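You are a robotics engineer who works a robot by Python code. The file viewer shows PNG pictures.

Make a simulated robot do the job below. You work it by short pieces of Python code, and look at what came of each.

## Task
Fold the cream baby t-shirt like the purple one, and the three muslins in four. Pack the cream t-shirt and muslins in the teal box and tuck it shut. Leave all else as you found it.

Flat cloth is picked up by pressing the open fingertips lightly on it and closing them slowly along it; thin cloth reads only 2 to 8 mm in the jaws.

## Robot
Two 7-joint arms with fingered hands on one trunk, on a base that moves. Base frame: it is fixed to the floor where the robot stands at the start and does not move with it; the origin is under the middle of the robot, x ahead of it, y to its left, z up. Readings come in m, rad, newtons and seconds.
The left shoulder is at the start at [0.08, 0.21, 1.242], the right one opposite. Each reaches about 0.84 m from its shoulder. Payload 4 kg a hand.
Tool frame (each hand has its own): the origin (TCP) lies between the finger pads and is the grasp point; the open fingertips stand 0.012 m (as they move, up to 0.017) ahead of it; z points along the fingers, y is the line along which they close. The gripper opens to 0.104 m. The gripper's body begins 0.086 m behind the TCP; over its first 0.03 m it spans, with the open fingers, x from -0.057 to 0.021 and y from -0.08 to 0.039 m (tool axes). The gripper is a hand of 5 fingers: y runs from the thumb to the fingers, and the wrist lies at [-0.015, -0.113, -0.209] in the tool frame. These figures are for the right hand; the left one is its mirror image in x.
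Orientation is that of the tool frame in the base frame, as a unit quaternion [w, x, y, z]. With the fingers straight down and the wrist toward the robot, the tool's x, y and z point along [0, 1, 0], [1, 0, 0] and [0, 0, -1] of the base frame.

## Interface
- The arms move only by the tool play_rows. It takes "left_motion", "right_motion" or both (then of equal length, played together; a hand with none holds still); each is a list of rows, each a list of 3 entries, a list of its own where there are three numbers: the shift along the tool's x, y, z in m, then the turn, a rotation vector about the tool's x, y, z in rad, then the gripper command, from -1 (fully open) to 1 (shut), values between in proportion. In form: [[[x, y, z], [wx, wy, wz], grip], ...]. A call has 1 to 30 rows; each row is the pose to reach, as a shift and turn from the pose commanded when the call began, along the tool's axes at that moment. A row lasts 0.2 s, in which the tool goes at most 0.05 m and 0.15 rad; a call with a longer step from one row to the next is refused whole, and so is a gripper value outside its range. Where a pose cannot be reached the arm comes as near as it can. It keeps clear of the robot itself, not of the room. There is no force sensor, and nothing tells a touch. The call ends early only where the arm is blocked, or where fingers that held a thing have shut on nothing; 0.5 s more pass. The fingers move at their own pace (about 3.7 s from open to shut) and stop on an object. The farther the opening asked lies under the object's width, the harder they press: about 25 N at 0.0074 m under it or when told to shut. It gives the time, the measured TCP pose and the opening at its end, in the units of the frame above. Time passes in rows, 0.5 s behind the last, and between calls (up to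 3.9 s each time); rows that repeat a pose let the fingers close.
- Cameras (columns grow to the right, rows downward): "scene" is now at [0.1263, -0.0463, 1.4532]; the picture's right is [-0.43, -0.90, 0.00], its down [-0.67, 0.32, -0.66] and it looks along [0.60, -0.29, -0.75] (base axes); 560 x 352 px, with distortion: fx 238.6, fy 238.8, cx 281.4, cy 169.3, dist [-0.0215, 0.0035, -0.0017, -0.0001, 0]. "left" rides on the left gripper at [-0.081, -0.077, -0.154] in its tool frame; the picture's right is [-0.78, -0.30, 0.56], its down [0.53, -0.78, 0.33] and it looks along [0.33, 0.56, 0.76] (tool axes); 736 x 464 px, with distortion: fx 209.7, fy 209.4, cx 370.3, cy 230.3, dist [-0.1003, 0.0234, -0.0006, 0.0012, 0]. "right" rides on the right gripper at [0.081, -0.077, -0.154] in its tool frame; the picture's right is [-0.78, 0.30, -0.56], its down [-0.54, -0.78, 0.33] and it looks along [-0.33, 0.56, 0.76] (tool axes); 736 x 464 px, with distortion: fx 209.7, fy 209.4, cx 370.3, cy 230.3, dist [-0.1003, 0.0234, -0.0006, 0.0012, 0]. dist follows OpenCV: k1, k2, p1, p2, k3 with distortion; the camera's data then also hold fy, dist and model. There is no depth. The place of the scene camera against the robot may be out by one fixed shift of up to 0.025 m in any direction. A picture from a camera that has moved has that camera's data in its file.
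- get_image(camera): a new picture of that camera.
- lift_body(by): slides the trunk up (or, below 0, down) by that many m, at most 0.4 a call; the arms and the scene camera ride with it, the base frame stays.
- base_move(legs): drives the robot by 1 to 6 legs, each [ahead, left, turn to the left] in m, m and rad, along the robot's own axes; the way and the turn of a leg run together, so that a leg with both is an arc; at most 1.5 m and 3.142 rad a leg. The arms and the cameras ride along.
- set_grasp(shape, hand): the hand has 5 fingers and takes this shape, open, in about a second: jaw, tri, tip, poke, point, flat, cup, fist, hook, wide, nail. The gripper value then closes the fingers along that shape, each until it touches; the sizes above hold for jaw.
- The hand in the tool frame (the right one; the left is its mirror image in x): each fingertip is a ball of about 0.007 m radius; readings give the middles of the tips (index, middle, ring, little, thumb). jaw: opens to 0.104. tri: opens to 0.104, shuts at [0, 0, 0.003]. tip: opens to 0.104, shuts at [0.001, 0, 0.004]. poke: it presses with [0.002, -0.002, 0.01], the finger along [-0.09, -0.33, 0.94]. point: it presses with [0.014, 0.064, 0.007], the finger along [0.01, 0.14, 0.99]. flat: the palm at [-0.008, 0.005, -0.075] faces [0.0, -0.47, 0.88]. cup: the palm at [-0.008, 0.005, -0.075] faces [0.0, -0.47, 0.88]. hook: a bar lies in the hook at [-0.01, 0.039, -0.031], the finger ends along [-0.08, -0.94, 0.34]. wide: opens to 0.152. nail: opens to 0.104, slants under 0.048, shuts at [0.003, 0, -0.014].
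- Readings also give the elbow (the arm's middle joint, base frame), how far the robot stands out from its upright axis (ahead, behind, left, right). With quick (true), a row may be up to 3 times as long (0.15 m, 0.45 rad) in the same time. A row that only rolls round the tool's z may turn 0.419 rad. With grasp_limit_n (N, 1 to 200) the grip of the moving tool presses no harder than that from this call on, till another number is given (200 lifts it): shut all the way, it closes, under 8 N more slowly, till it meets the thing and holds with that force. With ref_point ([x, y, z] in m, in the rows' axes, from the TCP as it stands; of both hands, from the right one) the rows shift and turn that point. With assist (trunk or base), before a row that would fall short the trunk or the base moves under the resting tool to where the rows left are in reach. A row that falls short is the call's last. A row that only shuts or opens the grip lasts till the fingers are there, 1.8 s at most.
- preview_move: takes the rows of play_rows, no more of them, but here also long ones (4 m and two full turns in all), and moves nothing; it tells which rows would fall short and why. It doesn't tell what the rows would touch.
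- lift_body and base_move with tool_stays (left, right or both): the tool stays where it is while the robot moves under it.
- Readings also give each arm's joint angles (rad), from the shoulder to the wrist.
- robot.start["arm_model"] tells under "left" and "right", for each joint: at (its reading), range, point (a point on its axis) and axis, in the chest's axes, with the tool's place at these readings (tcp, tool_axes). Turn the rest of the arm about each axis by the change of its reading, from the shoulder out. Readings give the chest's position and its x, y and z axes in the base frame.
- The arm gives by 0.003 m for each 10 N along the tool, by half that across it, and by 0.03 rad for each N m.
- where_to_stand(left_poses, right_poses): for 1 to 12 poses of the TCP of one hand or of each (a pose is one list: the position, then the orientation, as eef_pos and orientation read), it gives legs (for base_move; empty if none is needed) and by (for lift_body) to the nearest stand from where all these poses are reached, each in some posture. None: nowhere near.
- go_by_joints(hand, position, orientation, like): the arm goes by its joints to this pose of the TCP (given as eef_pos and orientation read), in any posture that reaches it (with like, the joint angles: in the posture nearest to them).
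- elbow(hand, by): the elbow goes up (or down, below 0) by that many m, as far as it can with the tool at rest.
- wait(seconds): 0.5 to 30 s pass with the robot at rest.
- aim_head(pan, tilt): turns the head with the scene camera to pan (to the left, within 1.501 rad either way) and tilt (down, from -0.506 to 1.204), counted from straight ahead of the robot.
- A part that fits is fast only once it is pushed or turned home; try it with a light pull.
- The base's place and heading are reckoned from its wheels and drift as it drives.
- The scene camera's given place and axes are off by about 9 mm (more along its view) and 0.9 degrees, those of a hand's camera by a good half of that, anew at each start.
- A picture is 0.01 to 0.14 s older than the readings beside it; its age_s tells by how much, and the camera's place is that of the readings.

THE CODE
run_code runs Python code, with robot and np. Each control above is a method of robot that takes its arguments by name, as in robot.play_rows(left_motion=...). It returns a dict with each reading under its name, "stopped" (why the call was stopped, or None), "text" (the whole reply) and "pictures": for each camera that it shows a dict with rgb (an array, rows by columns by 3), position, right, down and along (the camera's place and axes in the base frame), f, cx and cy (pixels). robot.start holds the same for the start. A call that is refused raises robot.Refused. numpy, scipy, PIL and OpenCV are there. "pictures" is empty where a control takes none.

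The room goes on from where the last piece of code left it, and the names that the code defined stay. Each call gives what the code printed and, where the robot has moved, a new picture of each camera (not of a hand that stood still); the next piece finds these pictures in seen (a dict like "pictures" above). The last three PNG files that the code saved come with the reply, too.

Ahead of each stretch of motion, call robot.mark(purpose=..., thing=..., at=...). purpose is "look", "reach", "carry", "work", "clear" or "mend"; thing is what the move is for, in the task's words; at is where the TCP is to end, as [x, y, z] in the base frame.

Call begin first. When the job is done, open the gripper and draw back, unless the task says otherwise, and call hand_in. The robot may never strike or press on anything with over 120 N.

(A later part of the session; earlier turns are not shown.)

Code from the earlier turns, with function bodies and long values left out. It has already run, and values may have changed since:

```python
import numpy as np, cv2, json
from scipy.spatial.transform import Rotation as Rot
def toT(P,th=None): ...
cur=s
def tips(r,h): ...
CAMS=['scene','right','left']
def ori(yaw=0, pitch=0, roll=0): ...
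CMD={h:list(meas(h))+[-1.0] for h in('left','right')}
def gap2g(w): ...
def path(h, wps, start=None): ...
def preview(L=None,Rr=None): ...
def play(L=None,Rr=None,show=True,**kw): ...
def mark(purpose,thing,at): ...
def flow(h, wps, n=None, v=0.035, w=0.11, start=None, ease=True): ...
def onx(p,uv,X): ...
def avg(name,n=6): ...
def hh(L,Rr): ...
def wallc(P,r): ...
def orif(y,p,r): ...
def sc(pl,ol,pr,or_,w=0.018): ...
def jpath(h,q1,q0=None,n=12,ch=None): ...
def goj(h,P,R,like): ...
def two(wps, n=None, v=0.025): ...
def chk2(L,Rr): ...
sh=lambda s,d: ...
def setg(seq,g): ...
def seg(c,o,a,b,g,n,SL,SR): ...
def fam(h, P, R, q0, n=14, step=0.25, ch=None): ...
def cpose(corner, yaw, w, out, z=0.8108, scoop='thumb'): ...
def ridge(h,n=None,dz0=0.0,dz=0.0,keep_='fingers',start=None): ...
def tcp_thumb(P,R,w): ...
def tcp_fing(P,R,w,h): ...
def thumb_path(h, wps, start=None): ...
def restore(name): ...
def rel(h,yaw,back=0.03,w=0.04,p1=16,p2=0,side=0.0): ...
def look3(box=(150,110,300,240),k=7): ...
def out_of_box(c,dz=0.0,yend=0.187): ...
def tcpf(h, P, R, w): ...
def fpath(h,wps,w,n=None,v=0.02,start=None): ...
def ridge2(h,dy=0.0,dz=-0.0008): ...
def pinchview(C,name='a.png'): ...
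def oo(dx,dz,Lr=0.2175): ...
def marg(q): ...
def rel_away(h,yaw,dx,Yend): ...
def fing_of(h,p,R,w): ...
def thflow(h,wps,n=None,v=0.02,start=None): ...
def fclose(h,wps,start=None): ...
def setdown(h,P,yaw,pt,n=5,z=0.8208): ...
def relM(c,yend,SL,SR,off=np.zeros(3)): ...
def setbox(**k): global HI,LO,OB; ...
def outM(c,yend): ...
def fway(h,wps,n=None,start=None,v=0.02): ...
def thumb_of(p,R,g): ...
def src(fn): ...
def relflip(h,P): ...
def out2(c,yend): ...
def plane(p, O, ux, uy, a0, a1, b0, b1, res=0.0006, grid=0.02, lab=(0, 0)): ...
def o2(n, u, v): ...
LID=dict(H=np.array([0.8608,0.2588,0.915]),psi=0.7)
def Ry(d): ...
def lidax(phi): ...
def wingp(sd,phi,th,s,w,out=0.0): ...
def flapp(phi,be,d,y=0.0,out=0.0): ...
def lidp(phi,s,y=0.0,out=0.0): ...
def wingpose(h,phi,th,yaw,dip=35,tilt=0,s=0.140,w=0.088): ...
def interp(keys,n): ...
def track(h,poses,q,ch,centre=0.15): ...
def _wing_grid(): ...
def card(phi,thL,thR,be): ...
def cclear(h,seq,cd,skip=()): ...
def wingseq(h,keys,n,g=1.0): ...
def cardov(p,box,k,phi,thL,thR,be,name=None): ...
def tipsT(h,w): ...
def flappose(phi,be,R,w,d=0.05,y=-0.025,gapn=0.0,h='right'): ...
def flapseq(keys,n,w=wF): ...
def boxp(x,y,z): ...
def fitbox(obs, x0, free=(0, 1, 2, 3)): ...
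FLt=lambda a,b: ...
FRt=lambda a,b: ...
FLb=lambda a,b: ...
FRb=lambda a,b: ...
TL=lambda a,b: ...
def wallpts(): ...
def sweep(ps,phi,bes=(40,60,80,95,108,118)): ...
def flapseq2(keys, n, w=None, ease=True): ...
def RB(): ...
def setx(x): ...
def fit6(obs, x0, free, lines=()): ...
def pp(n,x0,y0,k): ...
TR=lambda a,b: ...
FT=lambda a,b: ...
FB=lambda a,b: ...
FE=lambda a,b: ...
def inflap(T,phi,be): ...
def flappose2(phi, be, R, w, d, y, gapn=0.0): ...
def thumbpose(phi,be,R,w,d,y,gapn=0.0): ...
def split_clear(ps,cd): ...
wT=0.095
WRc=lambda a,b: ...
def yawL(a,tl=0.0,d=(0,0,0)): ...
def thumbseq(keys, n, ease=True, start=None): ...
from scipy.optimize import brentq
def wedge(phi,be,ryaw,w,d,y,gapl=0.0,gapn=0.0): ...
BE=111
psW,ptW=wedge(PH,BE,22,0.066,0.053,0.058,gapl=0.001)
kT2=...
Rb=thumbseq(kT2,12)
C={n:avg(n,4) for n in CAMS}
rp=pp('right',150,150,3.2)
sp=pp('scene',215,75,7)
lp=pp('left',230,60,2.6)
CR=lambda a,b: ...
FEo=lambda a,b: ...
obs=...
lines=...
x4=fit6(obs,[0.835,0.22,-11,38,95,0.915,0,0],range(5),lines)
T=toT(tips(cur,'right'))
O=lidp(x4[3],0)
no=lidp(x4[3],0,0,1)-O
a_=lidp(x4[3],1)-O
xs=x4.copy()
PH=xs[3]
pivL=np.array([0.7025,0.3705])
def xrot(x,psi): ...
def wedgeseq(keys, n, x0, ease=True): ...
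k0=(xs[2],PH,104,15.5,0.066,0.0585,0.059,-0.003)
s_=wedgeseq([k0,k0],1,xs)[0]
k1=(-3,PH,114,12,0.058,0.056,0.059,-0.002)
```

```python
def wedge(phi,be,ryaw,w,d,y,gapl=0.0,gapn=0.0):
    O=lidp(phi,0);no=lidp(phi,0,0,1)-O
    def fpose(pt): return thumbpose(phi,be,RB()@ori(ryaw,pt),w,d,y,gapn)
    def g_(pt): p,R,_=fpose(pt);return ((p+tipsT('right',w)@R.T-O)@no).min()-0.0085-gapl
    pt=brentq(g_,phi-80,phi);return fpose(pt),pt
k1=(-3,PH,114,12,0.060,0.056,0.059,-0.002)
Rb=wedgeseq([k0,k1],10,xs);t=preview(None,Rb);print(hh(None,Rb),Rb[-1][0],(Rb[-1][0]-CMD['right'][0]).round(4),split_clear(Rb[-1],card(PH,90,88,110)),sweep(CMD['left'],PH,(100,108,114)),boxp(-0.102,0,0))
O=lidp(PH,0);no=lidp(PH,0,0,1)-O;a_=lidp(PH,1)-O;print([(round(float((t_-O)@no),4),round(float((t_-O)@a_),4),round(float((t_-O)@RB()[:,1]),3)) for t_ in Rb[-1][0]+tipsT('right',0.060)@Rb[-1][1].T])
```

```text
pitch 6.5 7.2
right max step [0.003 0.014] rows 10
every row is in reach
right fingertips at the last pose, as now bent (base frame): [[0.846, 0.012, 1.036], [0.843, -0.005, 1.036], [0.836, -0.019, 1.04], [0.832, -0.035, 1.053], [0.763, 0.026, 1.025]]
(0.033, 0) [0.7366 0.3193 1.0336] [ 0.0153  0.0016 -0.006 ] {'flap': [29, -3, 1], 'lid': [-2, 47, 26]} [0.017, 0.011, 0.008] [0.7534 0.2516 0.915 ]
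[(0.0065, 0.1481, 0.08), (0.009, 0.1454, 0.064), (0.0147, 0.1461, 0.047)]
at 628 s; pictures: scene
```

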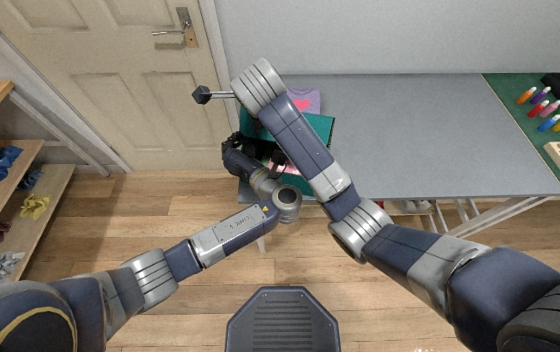

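```python
play(None,Rb);C={n:avg(n,4) for n in CAMS}
cardov(C['right'],(150,150,530,464),3.2,PH,90,88,108,'a.png');cardov(C['scene'],(215,75,375,215),7,PH,90,88,108,'b.png');cardov(C['left'],(230,60,736,464),2.6,PH,90,88,108,'c.png');print(cur['right_fingertips'])
```

```text
left T [0.7004 0.3702 0.9868] err mm [0.5 1.5 1.5] rot [ 0.001 -0.003  0.001] gap 0.0019 q [0.222, 0.367, -1.288, 1.354, -1.114, -1.681, 2.998] elb [0.34 0.51 1.02]
right T [0.7341 0.3205 1.0351] err mm [-2.5  1.2  1.5] rot [0.004 0.003 0.   ] gap 0.0667 q [-0.386, 0.728, -0.307, 1.408, -0.157, -1.429, 0.496] elb [0.42 0.11 1.06]
t 630.7 chest [0.165  0.2598 1.2984]
[[0.0063, 0.0382, 0.0043], [-0.0117, 0.0414, 0.0039], [-0.0267, 0.0371, -0.0003], [-0.0422, 0.0388, -0.0114], [-0.0007, -0.0412, 0.0024]]
at 631 s; pictures: scene, right, a.png, b.png, c.png
```

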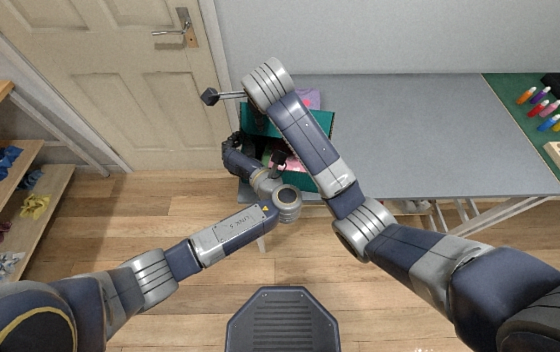

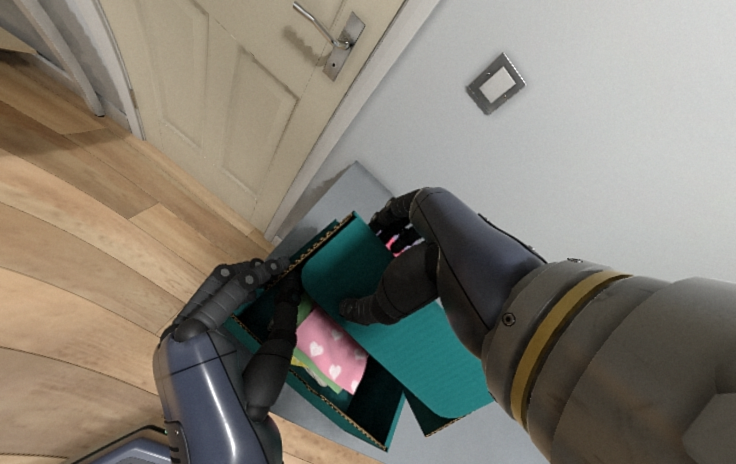

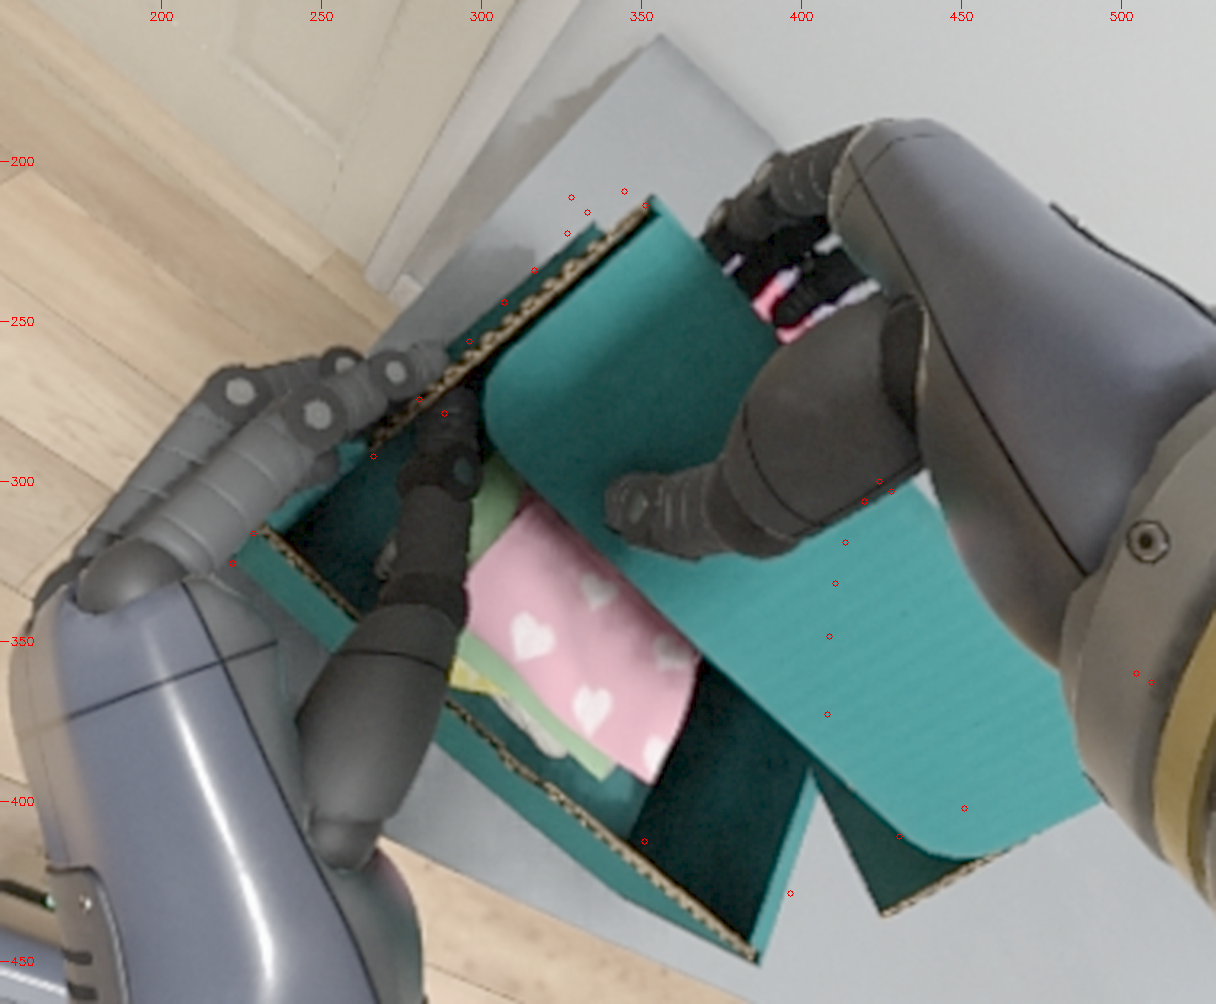

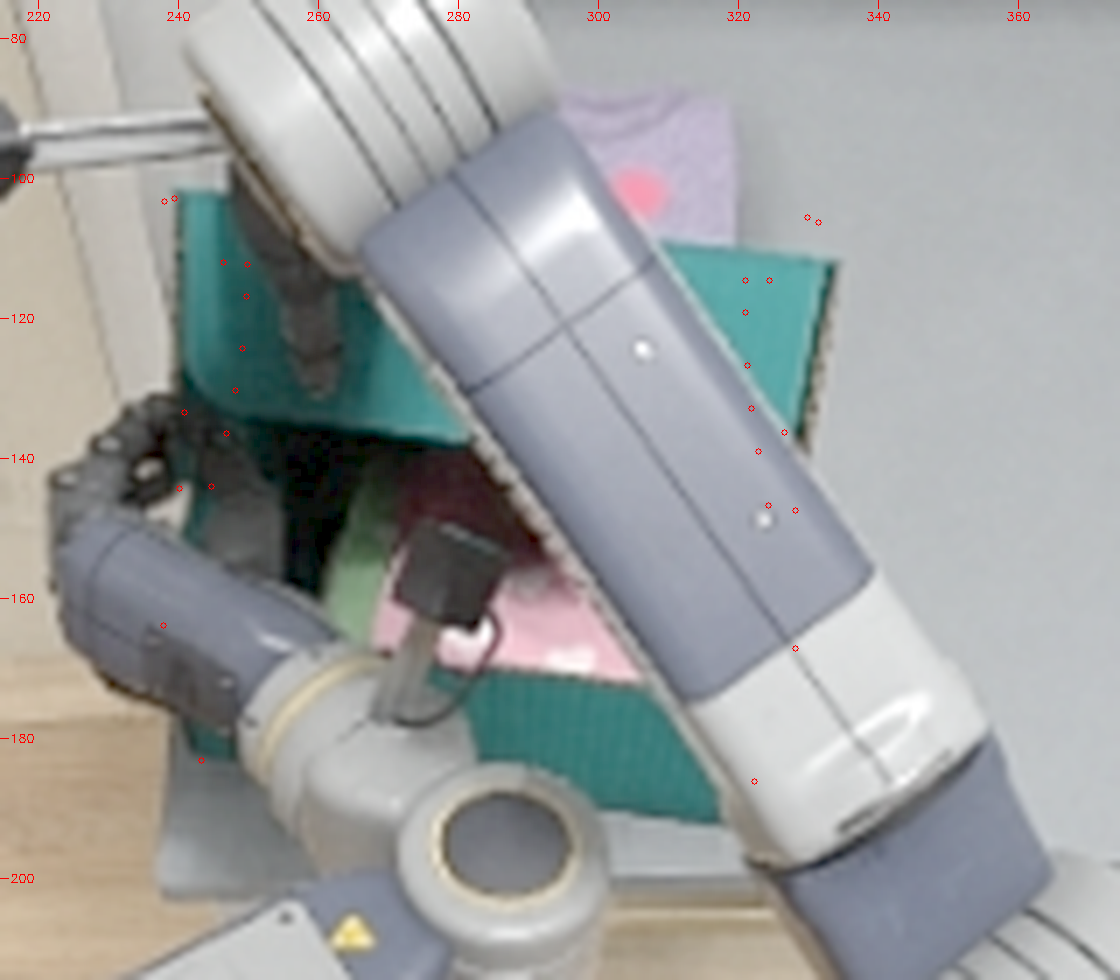

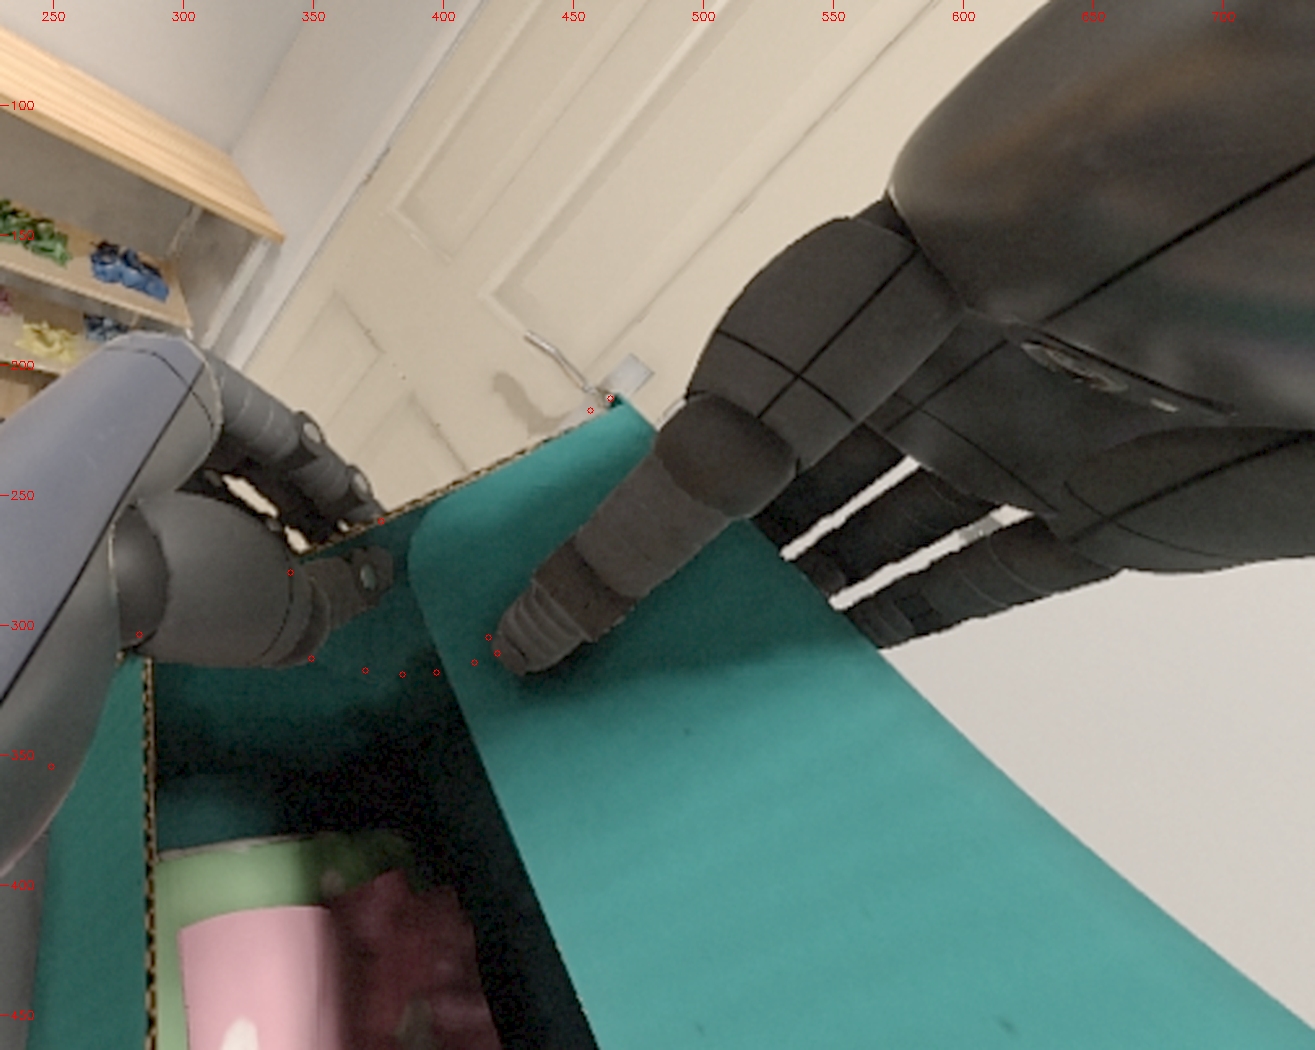

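```python
rp=pp('right',150,150,3.2);sp=pp('scene',215,75,7);lp=pp('left',230,60,2.6)
obs=[(rp(760,966),FRt),(rp(616,893),FRb),(rp(650,194),TL),(lp(616,394),TL),(sp(840,261),TR),(sp(174,190),TL),(rp(882,917),WRc),(rp(594,222),lambda a,b:boxp(0.001,0.1285,0.0005))]
lines=[((lp(151,1020)),FT),(lp(148,690),FT),(sp(480,668),FT),(rp(270,535),FT),(sp(700,820),FB),(sp(250,418),FEo),(sp(460,441),FEo),(lp(440,660),FEo),(lp(592,1030),FEo),(rp(530,488),FEo),(rp(810,763),FEo),(lp(1280,995),CR)]
x6=fit6(obs,[0.84,0.23,-8,38,108,0.915,0,0],range(8),lines)
x4=fit6(obs,[0.84,0.23,-8,38,108,0.915,0,0],range(5),lines);print([boxp(x,y,-0.114).round(3) for x in(-0.2045,0) for y in(0.1285,-0.1285)],boxp(-0.102,0,0))
def rep(x):
    T=toT(tips(cur,'right'));print('thumb',inflap(T[4:],x[3],x[4]));O=lidp(x[3],0);no=lidp(x[3],0,0,1)-O;a_=lidp(x[3],1)-O;print('fingers',[(round(float((t_-O)@no),4),round(float((t_-O)@a_),4),round(float((t_-O)@RB()[:,1]),3)) for t_ in T[:4]])
rep(x4)
for phi in(60,63,66,69,72): print(phi,(RB().T@(flapp(phi,x4[4],0.078,0,0.0015)-LID['H'])).round(4))
```

```text
[  0.8406   0.2295  -9.3639  37.8043 108.6498   0.9163   0.0092  -0.3827] [[-0.6, 0.7], [0.7, 0.4], [-0.3, 0.5], [-0.3, -0.5], [-0.2, 0.6], [-0.4, 0.2], [0.4, -0.5], [1.7, -1.0], [-0.4, 0.0], [-0.5, 0.0], [0.8, 0.0], [-0.1, 0.0], [-0.4, 0.0], [0.3, 0.0], [-0.1, 0.0], [1.6, 0.0], [0.5, 0.0], [-1.2, 0.0], [0.6, 0.0], [-1.9, 0.0]]
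[  0.8406   0.2297  -9.3235  37.8149 108.1861   0.915    0.       0.    ] [[-0.6, 0.7], [0.5, 1.0], [-0.3, 0.2], [-0.4, 0.2], [-0.3, 0.5], [-0.3, 0.1], [0.4, -1.0], [1.2, -0.7], [-0.5, 0.0], [-0.7, 0.0], [0.7, 0.0], [-0.3, 0.0], [-0.6, 0.0], [0.3, 0.0], [-0.1, 0.0], [1.7, 0.0], [0.7, 0.0], [-1.2, 0.0], [0.7, 0.0], [-2.5, 0.0]]
[array([0.66 , 0.39 , 0.801]), array([0.618, 0.136, 0.801]), array([0.861, 0.357, 0.801]), array([0.82 , 0.103, 0.801])] [0.7399 0.2463 0.915 ]
thumb [(0.0036, 0.0575, 0.0589)]
fingers [(0.0065, 0.1475, 0.09), (0.0138, 0.1428, 0.074), (0.0162, 0.1455, 0.058), (0.0271, 0.1511, 0.044)]
60 [-0.1911  0.      0.0242]
63 [-0.1921 -0.      0.0142]
66 [-0.1926 -0.      0.0041]
69 [-0.1925  0.     -0.006 ]
72 [-0.1919  0.     -0.016 ]
at 631 s; pictures: none, as the robot has not moved
```

```python
xs=x4.copy();setx(xs);PH=xs[3];pL,RL,gL=CMD['left'];ex=RB()[:,0];ey=RB()[:,1]
La=path('left',[(None,None,gap2g(0.026),4)])
La+=flow('left',[(pL-ex*0.05+[0,0,0.002],None,gap2g(0.03)),(np.array([0.615,0.45,0.992]),ori(50,22,-55),None),(np.array([0.62,0.55,1.0]),ori(5,32,-25),None)],n=17,start=La[-1])
def lidrot(ps,dphi,slide=0.0):
    p,R,g=ps;M=Rot.from_rotvec(-ey*np.radians(dphi)).as_matrix();return LID['H']+M@(p-LID['H']),M@R,g
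ps0=tuple(CMD['right'])
def down(ph0,ph1,n):
    u=np.arange(1,n+1)/n;u=0.55*u+0.45*(3*u*u-2*u**3);return [lidrot(ps0,ph0-PH+(ph1-ph0)*v) for v in u]
Rd=down(PH,70,14)
t=preview(La+[La[-1]]*len(Rd),[ps0]*len(La)+Rd)
print(hh(La,None),hh([La[-1]]*len(Rd),Rd),cclear('left',La[3:],card(PH,89,88,108)),cclear('left',La,{'w':wallpts()}))
for ph in(60,66,68,70,72): print(ph,cclear('right',[lidrot(ps0,ph-PH)],{'w':wallpts()}),lidrot(ps0,ph-PH)[0].round(3))
```

```text
left max step [0.023 0.117] rows 35
right max step [0.008 0.049] rows 35
every row is in reach
left fingertips at the last pose, as now bent (base frame): [[0.788, 0.265, 1.003], [0.797, 0.279, 0.998], [0.801, 0.295, 0.993], [0.806, 0.313, 0.997], [0.779, 0.274, 0.995]]
right fingertips at the last pose, as now bent (base frame): [[0.798, 0.04, 0.973], [0.794, 0.023, 0.977], [0.786, 0.01, 0.981], [0.775, -0.002, 0.993], [0.733, 0.044, 0.926]]
(0.034, 3) (0.115, 9) {'wingL': (0.007, 0), 'flap': (0.015, 0)} {'w': (0.025, 0)}
60 {} [0.701 0.325 0.981]
66 {'w': (0.022, 0)} [0.695 0.326 0.964]
68 {'w': (0.015, 0)} [0.693 0.326 0.959]
70 {'w': (0.009, 0)} [0.692 0.327 0.953]
72 {'w': (0.002, 0)} [0.691 0.327 0.947]
at 631 s; pictures: scene
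```

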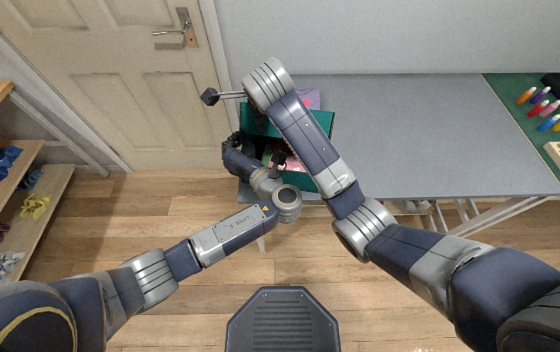

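```python
La=path('left',[(None,None,gap2g(0.026),4)])
La+=flow('left',[(pL-ex*0.05+[0,0,0.002],None,gap2g(0.03)),(np.array([0.62,0.44,0.992]),ori(50,22,-55),None),(np.array([0.635,0.515,1.0]),ori(5,28,-32),None)],n=16,start=La[-1])
t=preview(La,None);print(hh(La,None),hh([La[-1]]*len(Rd),Rd))
if 'every row is in reach' in t and hh([La[-1]]*len(Rd),Rd)[0]>0.03:
    mark('clear','teal box, left wing',La[-1][0]);play(La,None);C={n:avg(n,4) for n in CAMS}
    cardov(C['right'],(150,150,530,464),3.2,PH,90,88,108,'a.png');cardov(C['scene'],(215,75,375,215),7,PH,90,88,108,'b.png');cardov(C['left'],(380,120,736,464),3,PH,90,88,108,'c.png');print(cur['right_fingertips'])
```

```text
left max step [0.025 0.123] rows 20
every row is in reach
left fingertips at the last pose, as now bent (base frame): [[0.788, 0.227, 1.003], [0.797, 0.24, 0.997], [0.802, 0.255, 0.99], [0.808, 0.273, 0.992], [0.779, 0.236, 0.996]]
(0.034, 3) (0.098, 8)
left T [0.6346 0.5158 0.9999] err mm [-0.4  0.8 -0.1] rot [ 0.001 -0.002  0.004] gap 0.0316 q [-1.407, -1.148, 1.028, 1.874, 0.141, 0.019, 1.342] elb [0.18 0.74 1.18]
right T [0.7357 0.32   1.0359] err mm [-0.9  0.7  2.3] rot [0.002 0.002 0.   ] gap 0.0608 q [-0.382, 0.73, -0.304, 1.405, -0.157, -1.426, 0.494] elb [0.42 0.11 1.06]
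t 637.2 chest [0.1643 0.2612 1.2982]
[[0.0063, 0.0382, 0.0043], [-0.0107, 0.0371, 0.0037], [-0.0266, 0.0332, 0.0001], [-0.0428, 0.0346, -0.0118], [0.0, -0.0395, 0.0033]]
at 637 s; pictures: scene, right, left, a.png, b.png, c.png
```

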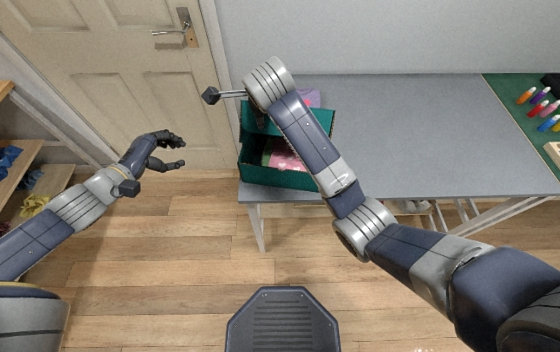

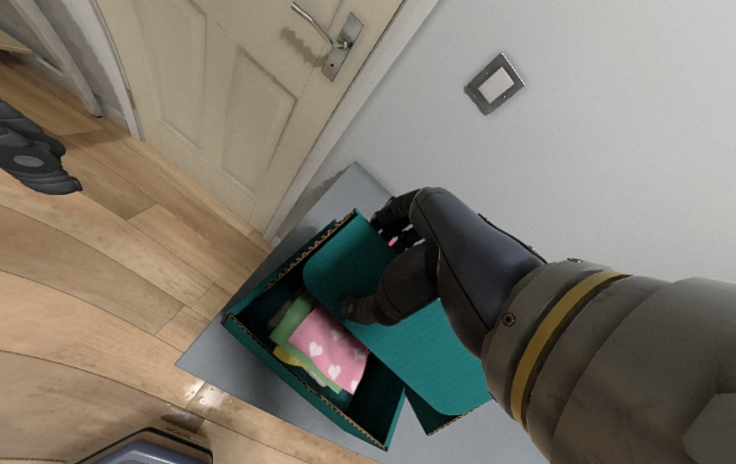

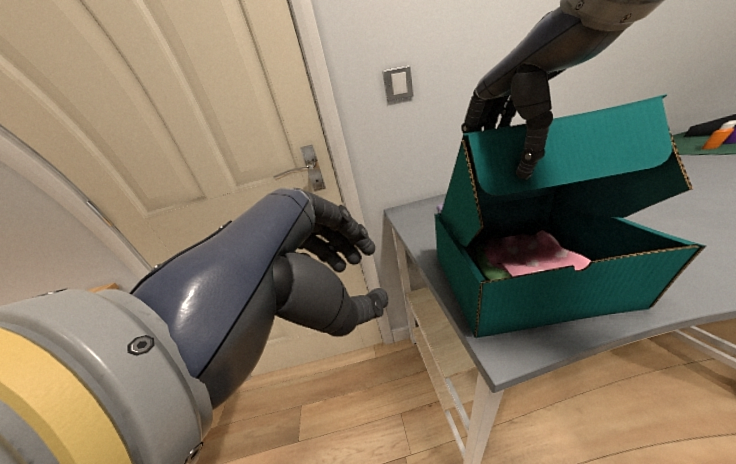

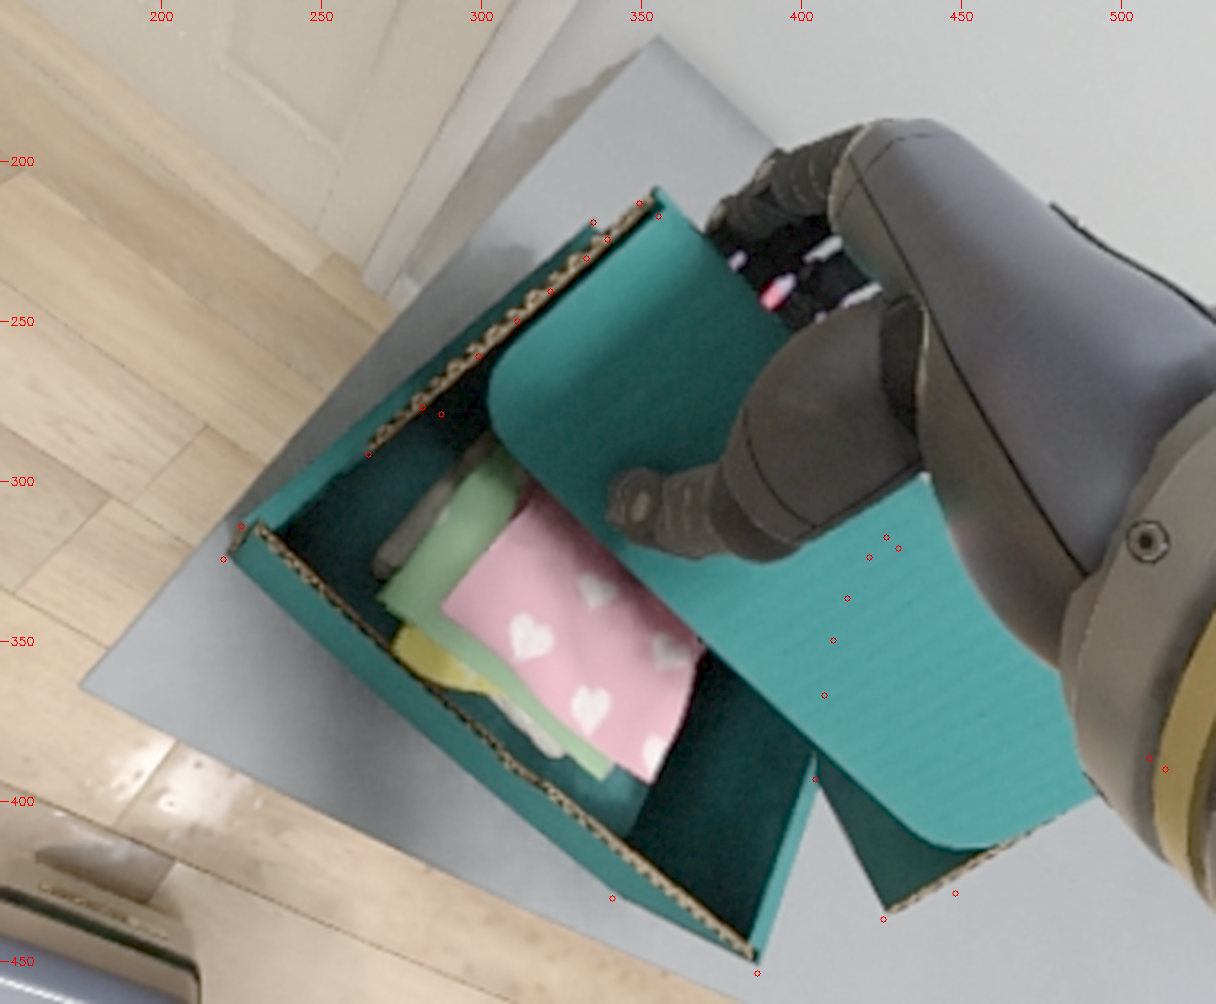

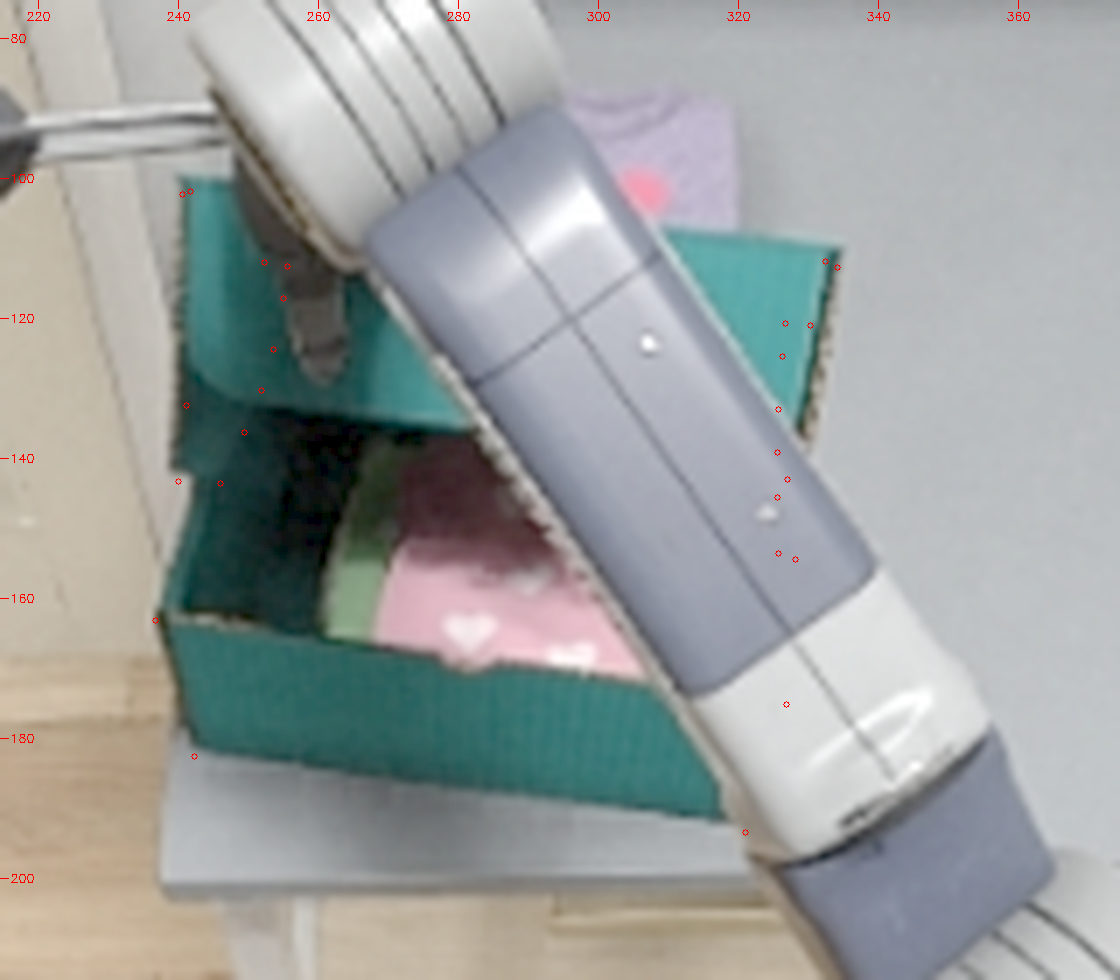

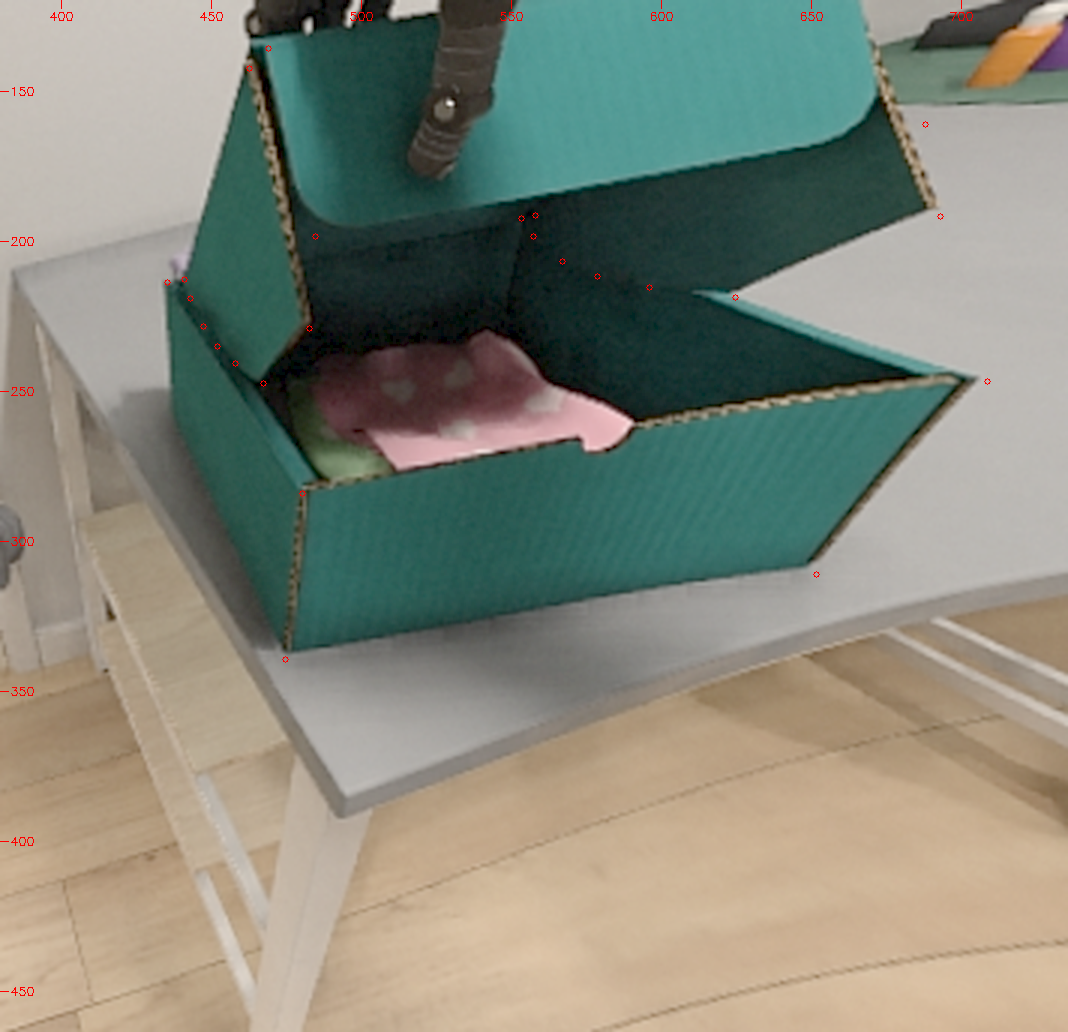

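```python
LID['H'][0]+=0.0015
Rd=down(PH,63.5,12);t=preview(None,Rd)
if 'every row is in reach' in t:
    mark('work','teal box, lower the lid and tuck its flap in',lidrot(ps0,72-PH)[0]);play(None,Rd);C={n:avg(n,4) for n in CAMS}
    cardov(C['right'],(150,150,530,464),3.2,62,90,88,109,'a.png');cardov(C['scene'],(215,75,375,215),7,62,90,88,109,'b.png');cardov(C['left'],(400,120,736,364),4,62,90,88,109,'c.png');print(cur['right_fingertips'])
```

```text
right max step [0.008 0.046] rows 12
every row is in reach
right fingertips at the last pose, as now bent (base frame): [[0.805, 0.036, 0.987], [0.799, 0.02, 0.989], [0.789, 0.006, 0.992], [0.781, -0.007, 1.006], [0.737, 0.042, 0.948]]
left T [0.6346 0.5156 1.    ] err mm [-0.4  0.6 -0. ] rot [ 0.001 -0.002  0.004] gap 0.0316 q [-1.408, -1.148, 1.03, 1.874, 0.141, 0.017, 1.342] elb [0.18 0.74 1.18]
right T [0.6961 0.3264 0.9729] err mm [-1.4  0.7  2.4] rot [ 0.004  0.004 -0.002] gap 0.0608 q [-0.41, 0.314, -0.485, 1.518, -0.798, -1.007, 0.869] elb [0.31 0.07 1.01]
t 639.9 chest [0.1638 0.261  1.2982]
[[0.0061, 0.0403, 0.0039], [-0.0107, 0.0371, 0.0037], [-0.0266, 0.0332, 0.0001], [-0.0428, 0.0346, -0.0118], [0.0004, -0.0386, 0.0032]]
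at 640 s; pictures: scene, right, a.png, b.png, c.png
```

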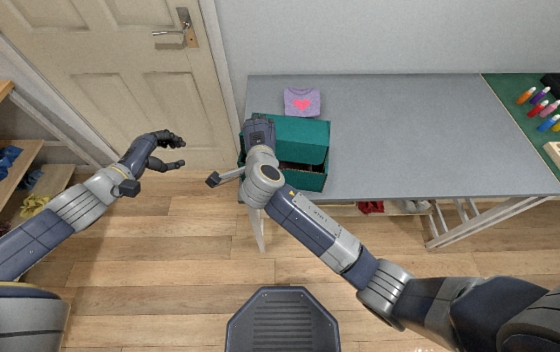

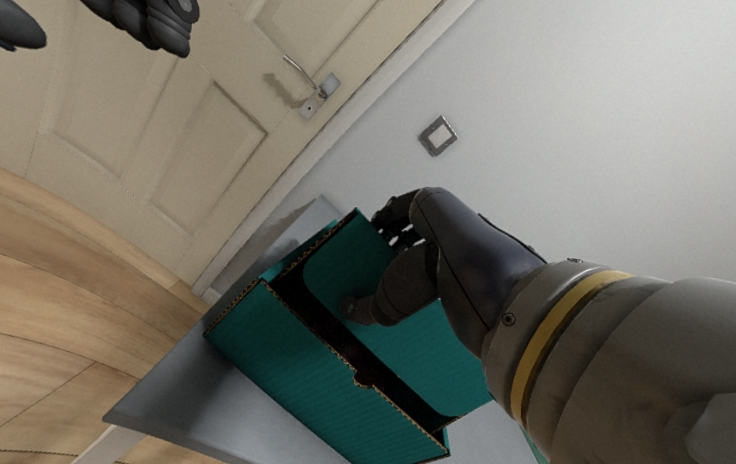

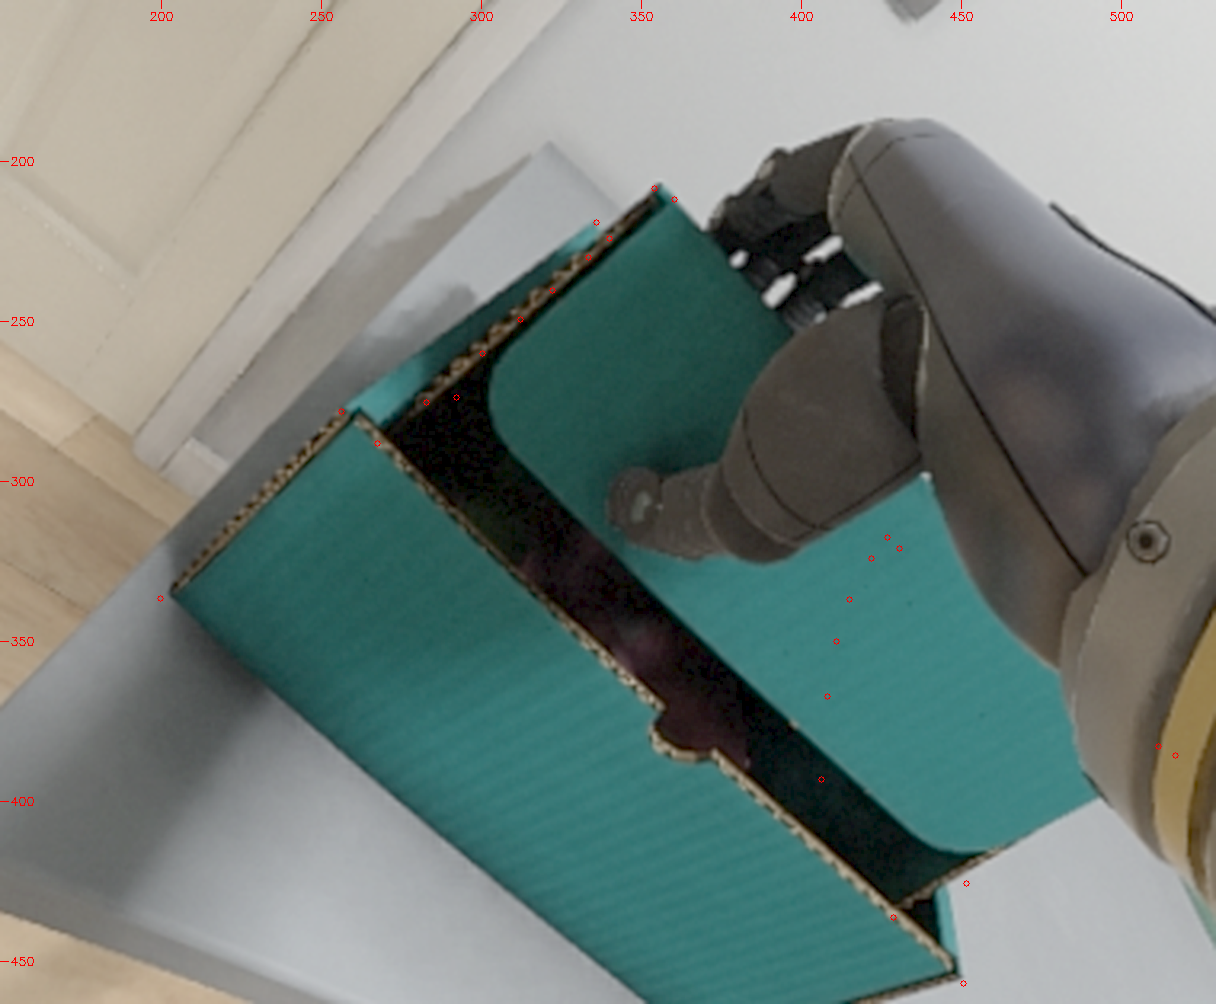

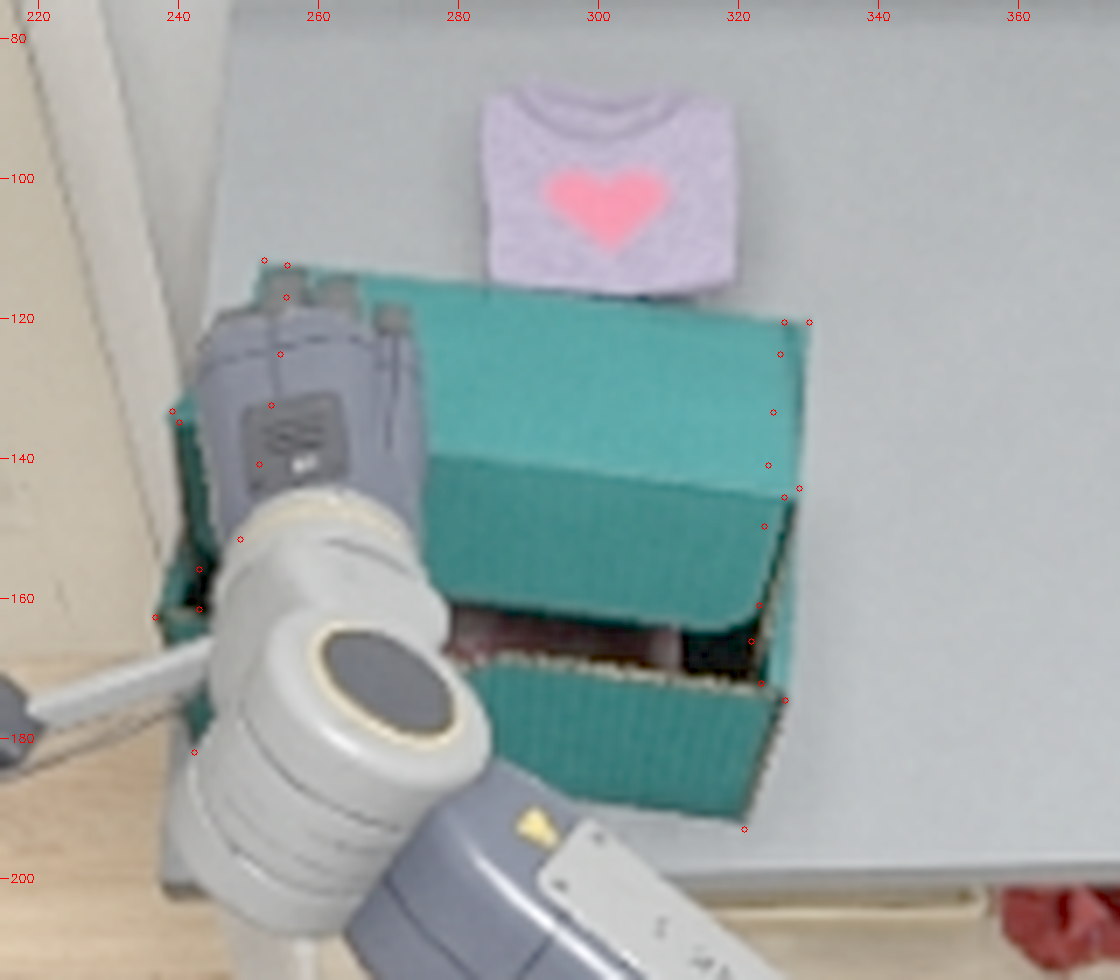

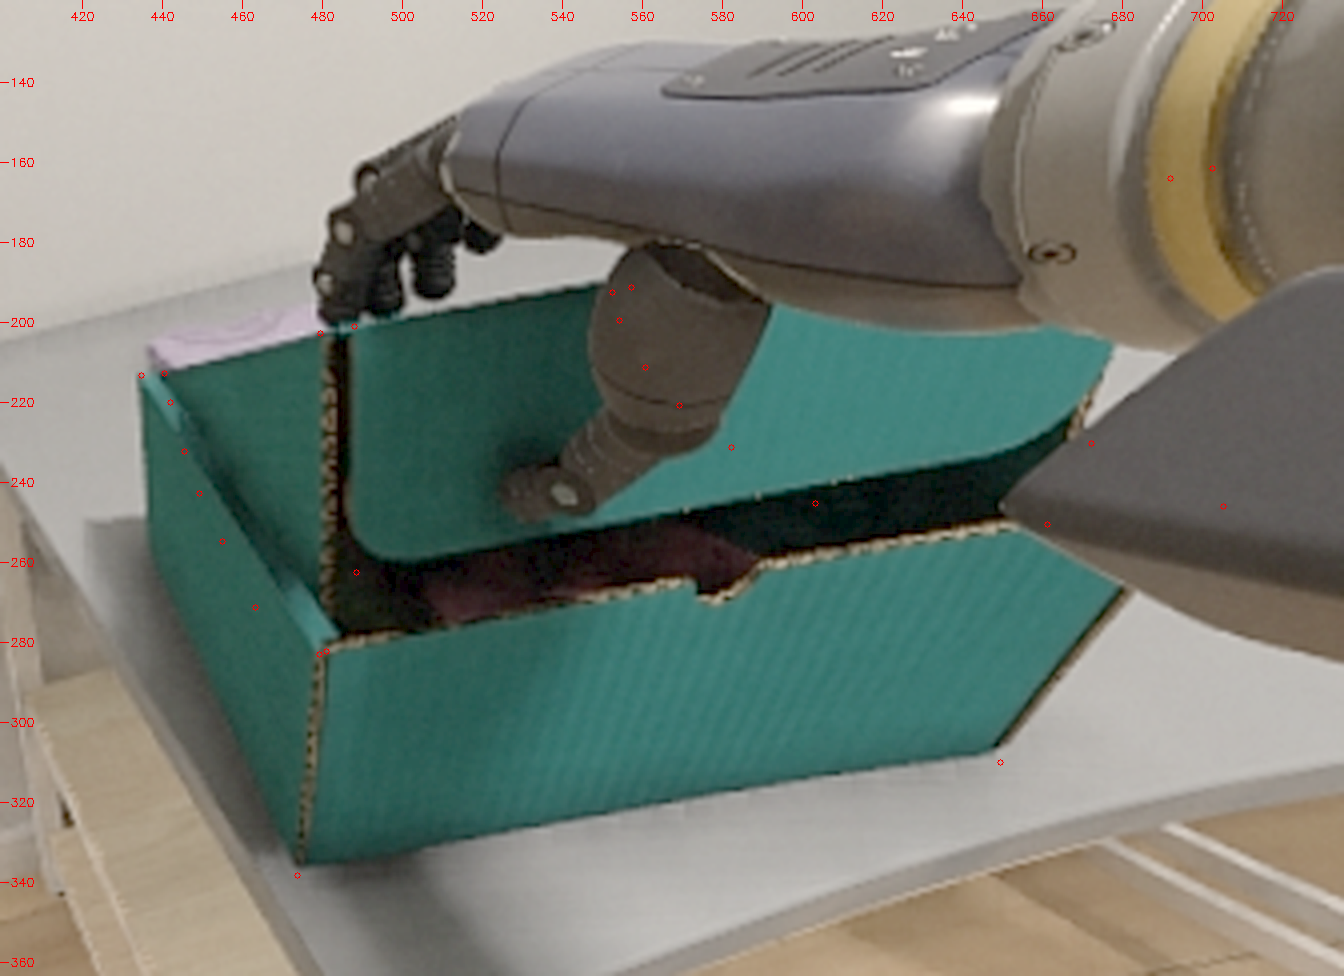

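```python
Rd=down(63.5,72.3,6);t=preview(None,Rd);print(cclear('right',Rd,{'w':wallpts()}))
if 'every row is in reach' in t:
    play(None,Rd);C={n:avg(n,4) for n in CAMS}
    cardov(C['right'],(150,150,530,464),3.2,71,90,88,109,'a.png');cardov(C['left'],(400,120,736,364),4,71,90,88,109,'c.png');print(cur['right_fingertips']);rep([0,0,0,71,109])
```

```text
right max step [0.005 0.031] rows 6
every row is in reach
right fingertips at the last pose, as now bent (base frame): [[0.797, 0.041, 0.968], [0.79, 0.025, 0.969], [0.781, 0.011, 0.972], [0.771, 0.0, 0.985], [0.735, 0.044, 0.919]]
{'w': (0.0, 5)}
left T [0.6346 0.5157 0.9999] err mm [-0.4  0.7 -0.1] rot [ 0.001 -0.002  0.004] gap 0.0316 q [-1.408, -1.148, 1.03, 1.874, 0.141, 0.017, 1.342] elb [0.18 0.74 1.18]
right T [0.6896 0.3275 0.9473] err mm [-1.3  0.7  1.6] rot [ 0.005  0.001 -0.002] gap 0.0608 q [-0.421, 0.232, -0.527, 1.417, -1.133, -0.909, 1.147] elb [0.29 0.06 1.  ]
t 641.5 chest [0.1638 0.2612 1.2982]
[[0.0061, 0.0403, 0.0039], [-0.0107, 0.0371, 0.0037], [-0.0266, 0.0332, 0.0001], [-0.0428, 0.0346, -0.0118], [0.0004, -0.0386, 0.0032]]
thumb [(0.002, 0.0599, 0.0601)]
fingers [(0.0063, 0.1468, 0.09), (0.008, 0.1453, 0.073), (0.0106, 0.1472, 0.057), (0.0218, 0.1538, 0.042)]
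at 642 s; pictures: scene, right, a.png, c.png
```

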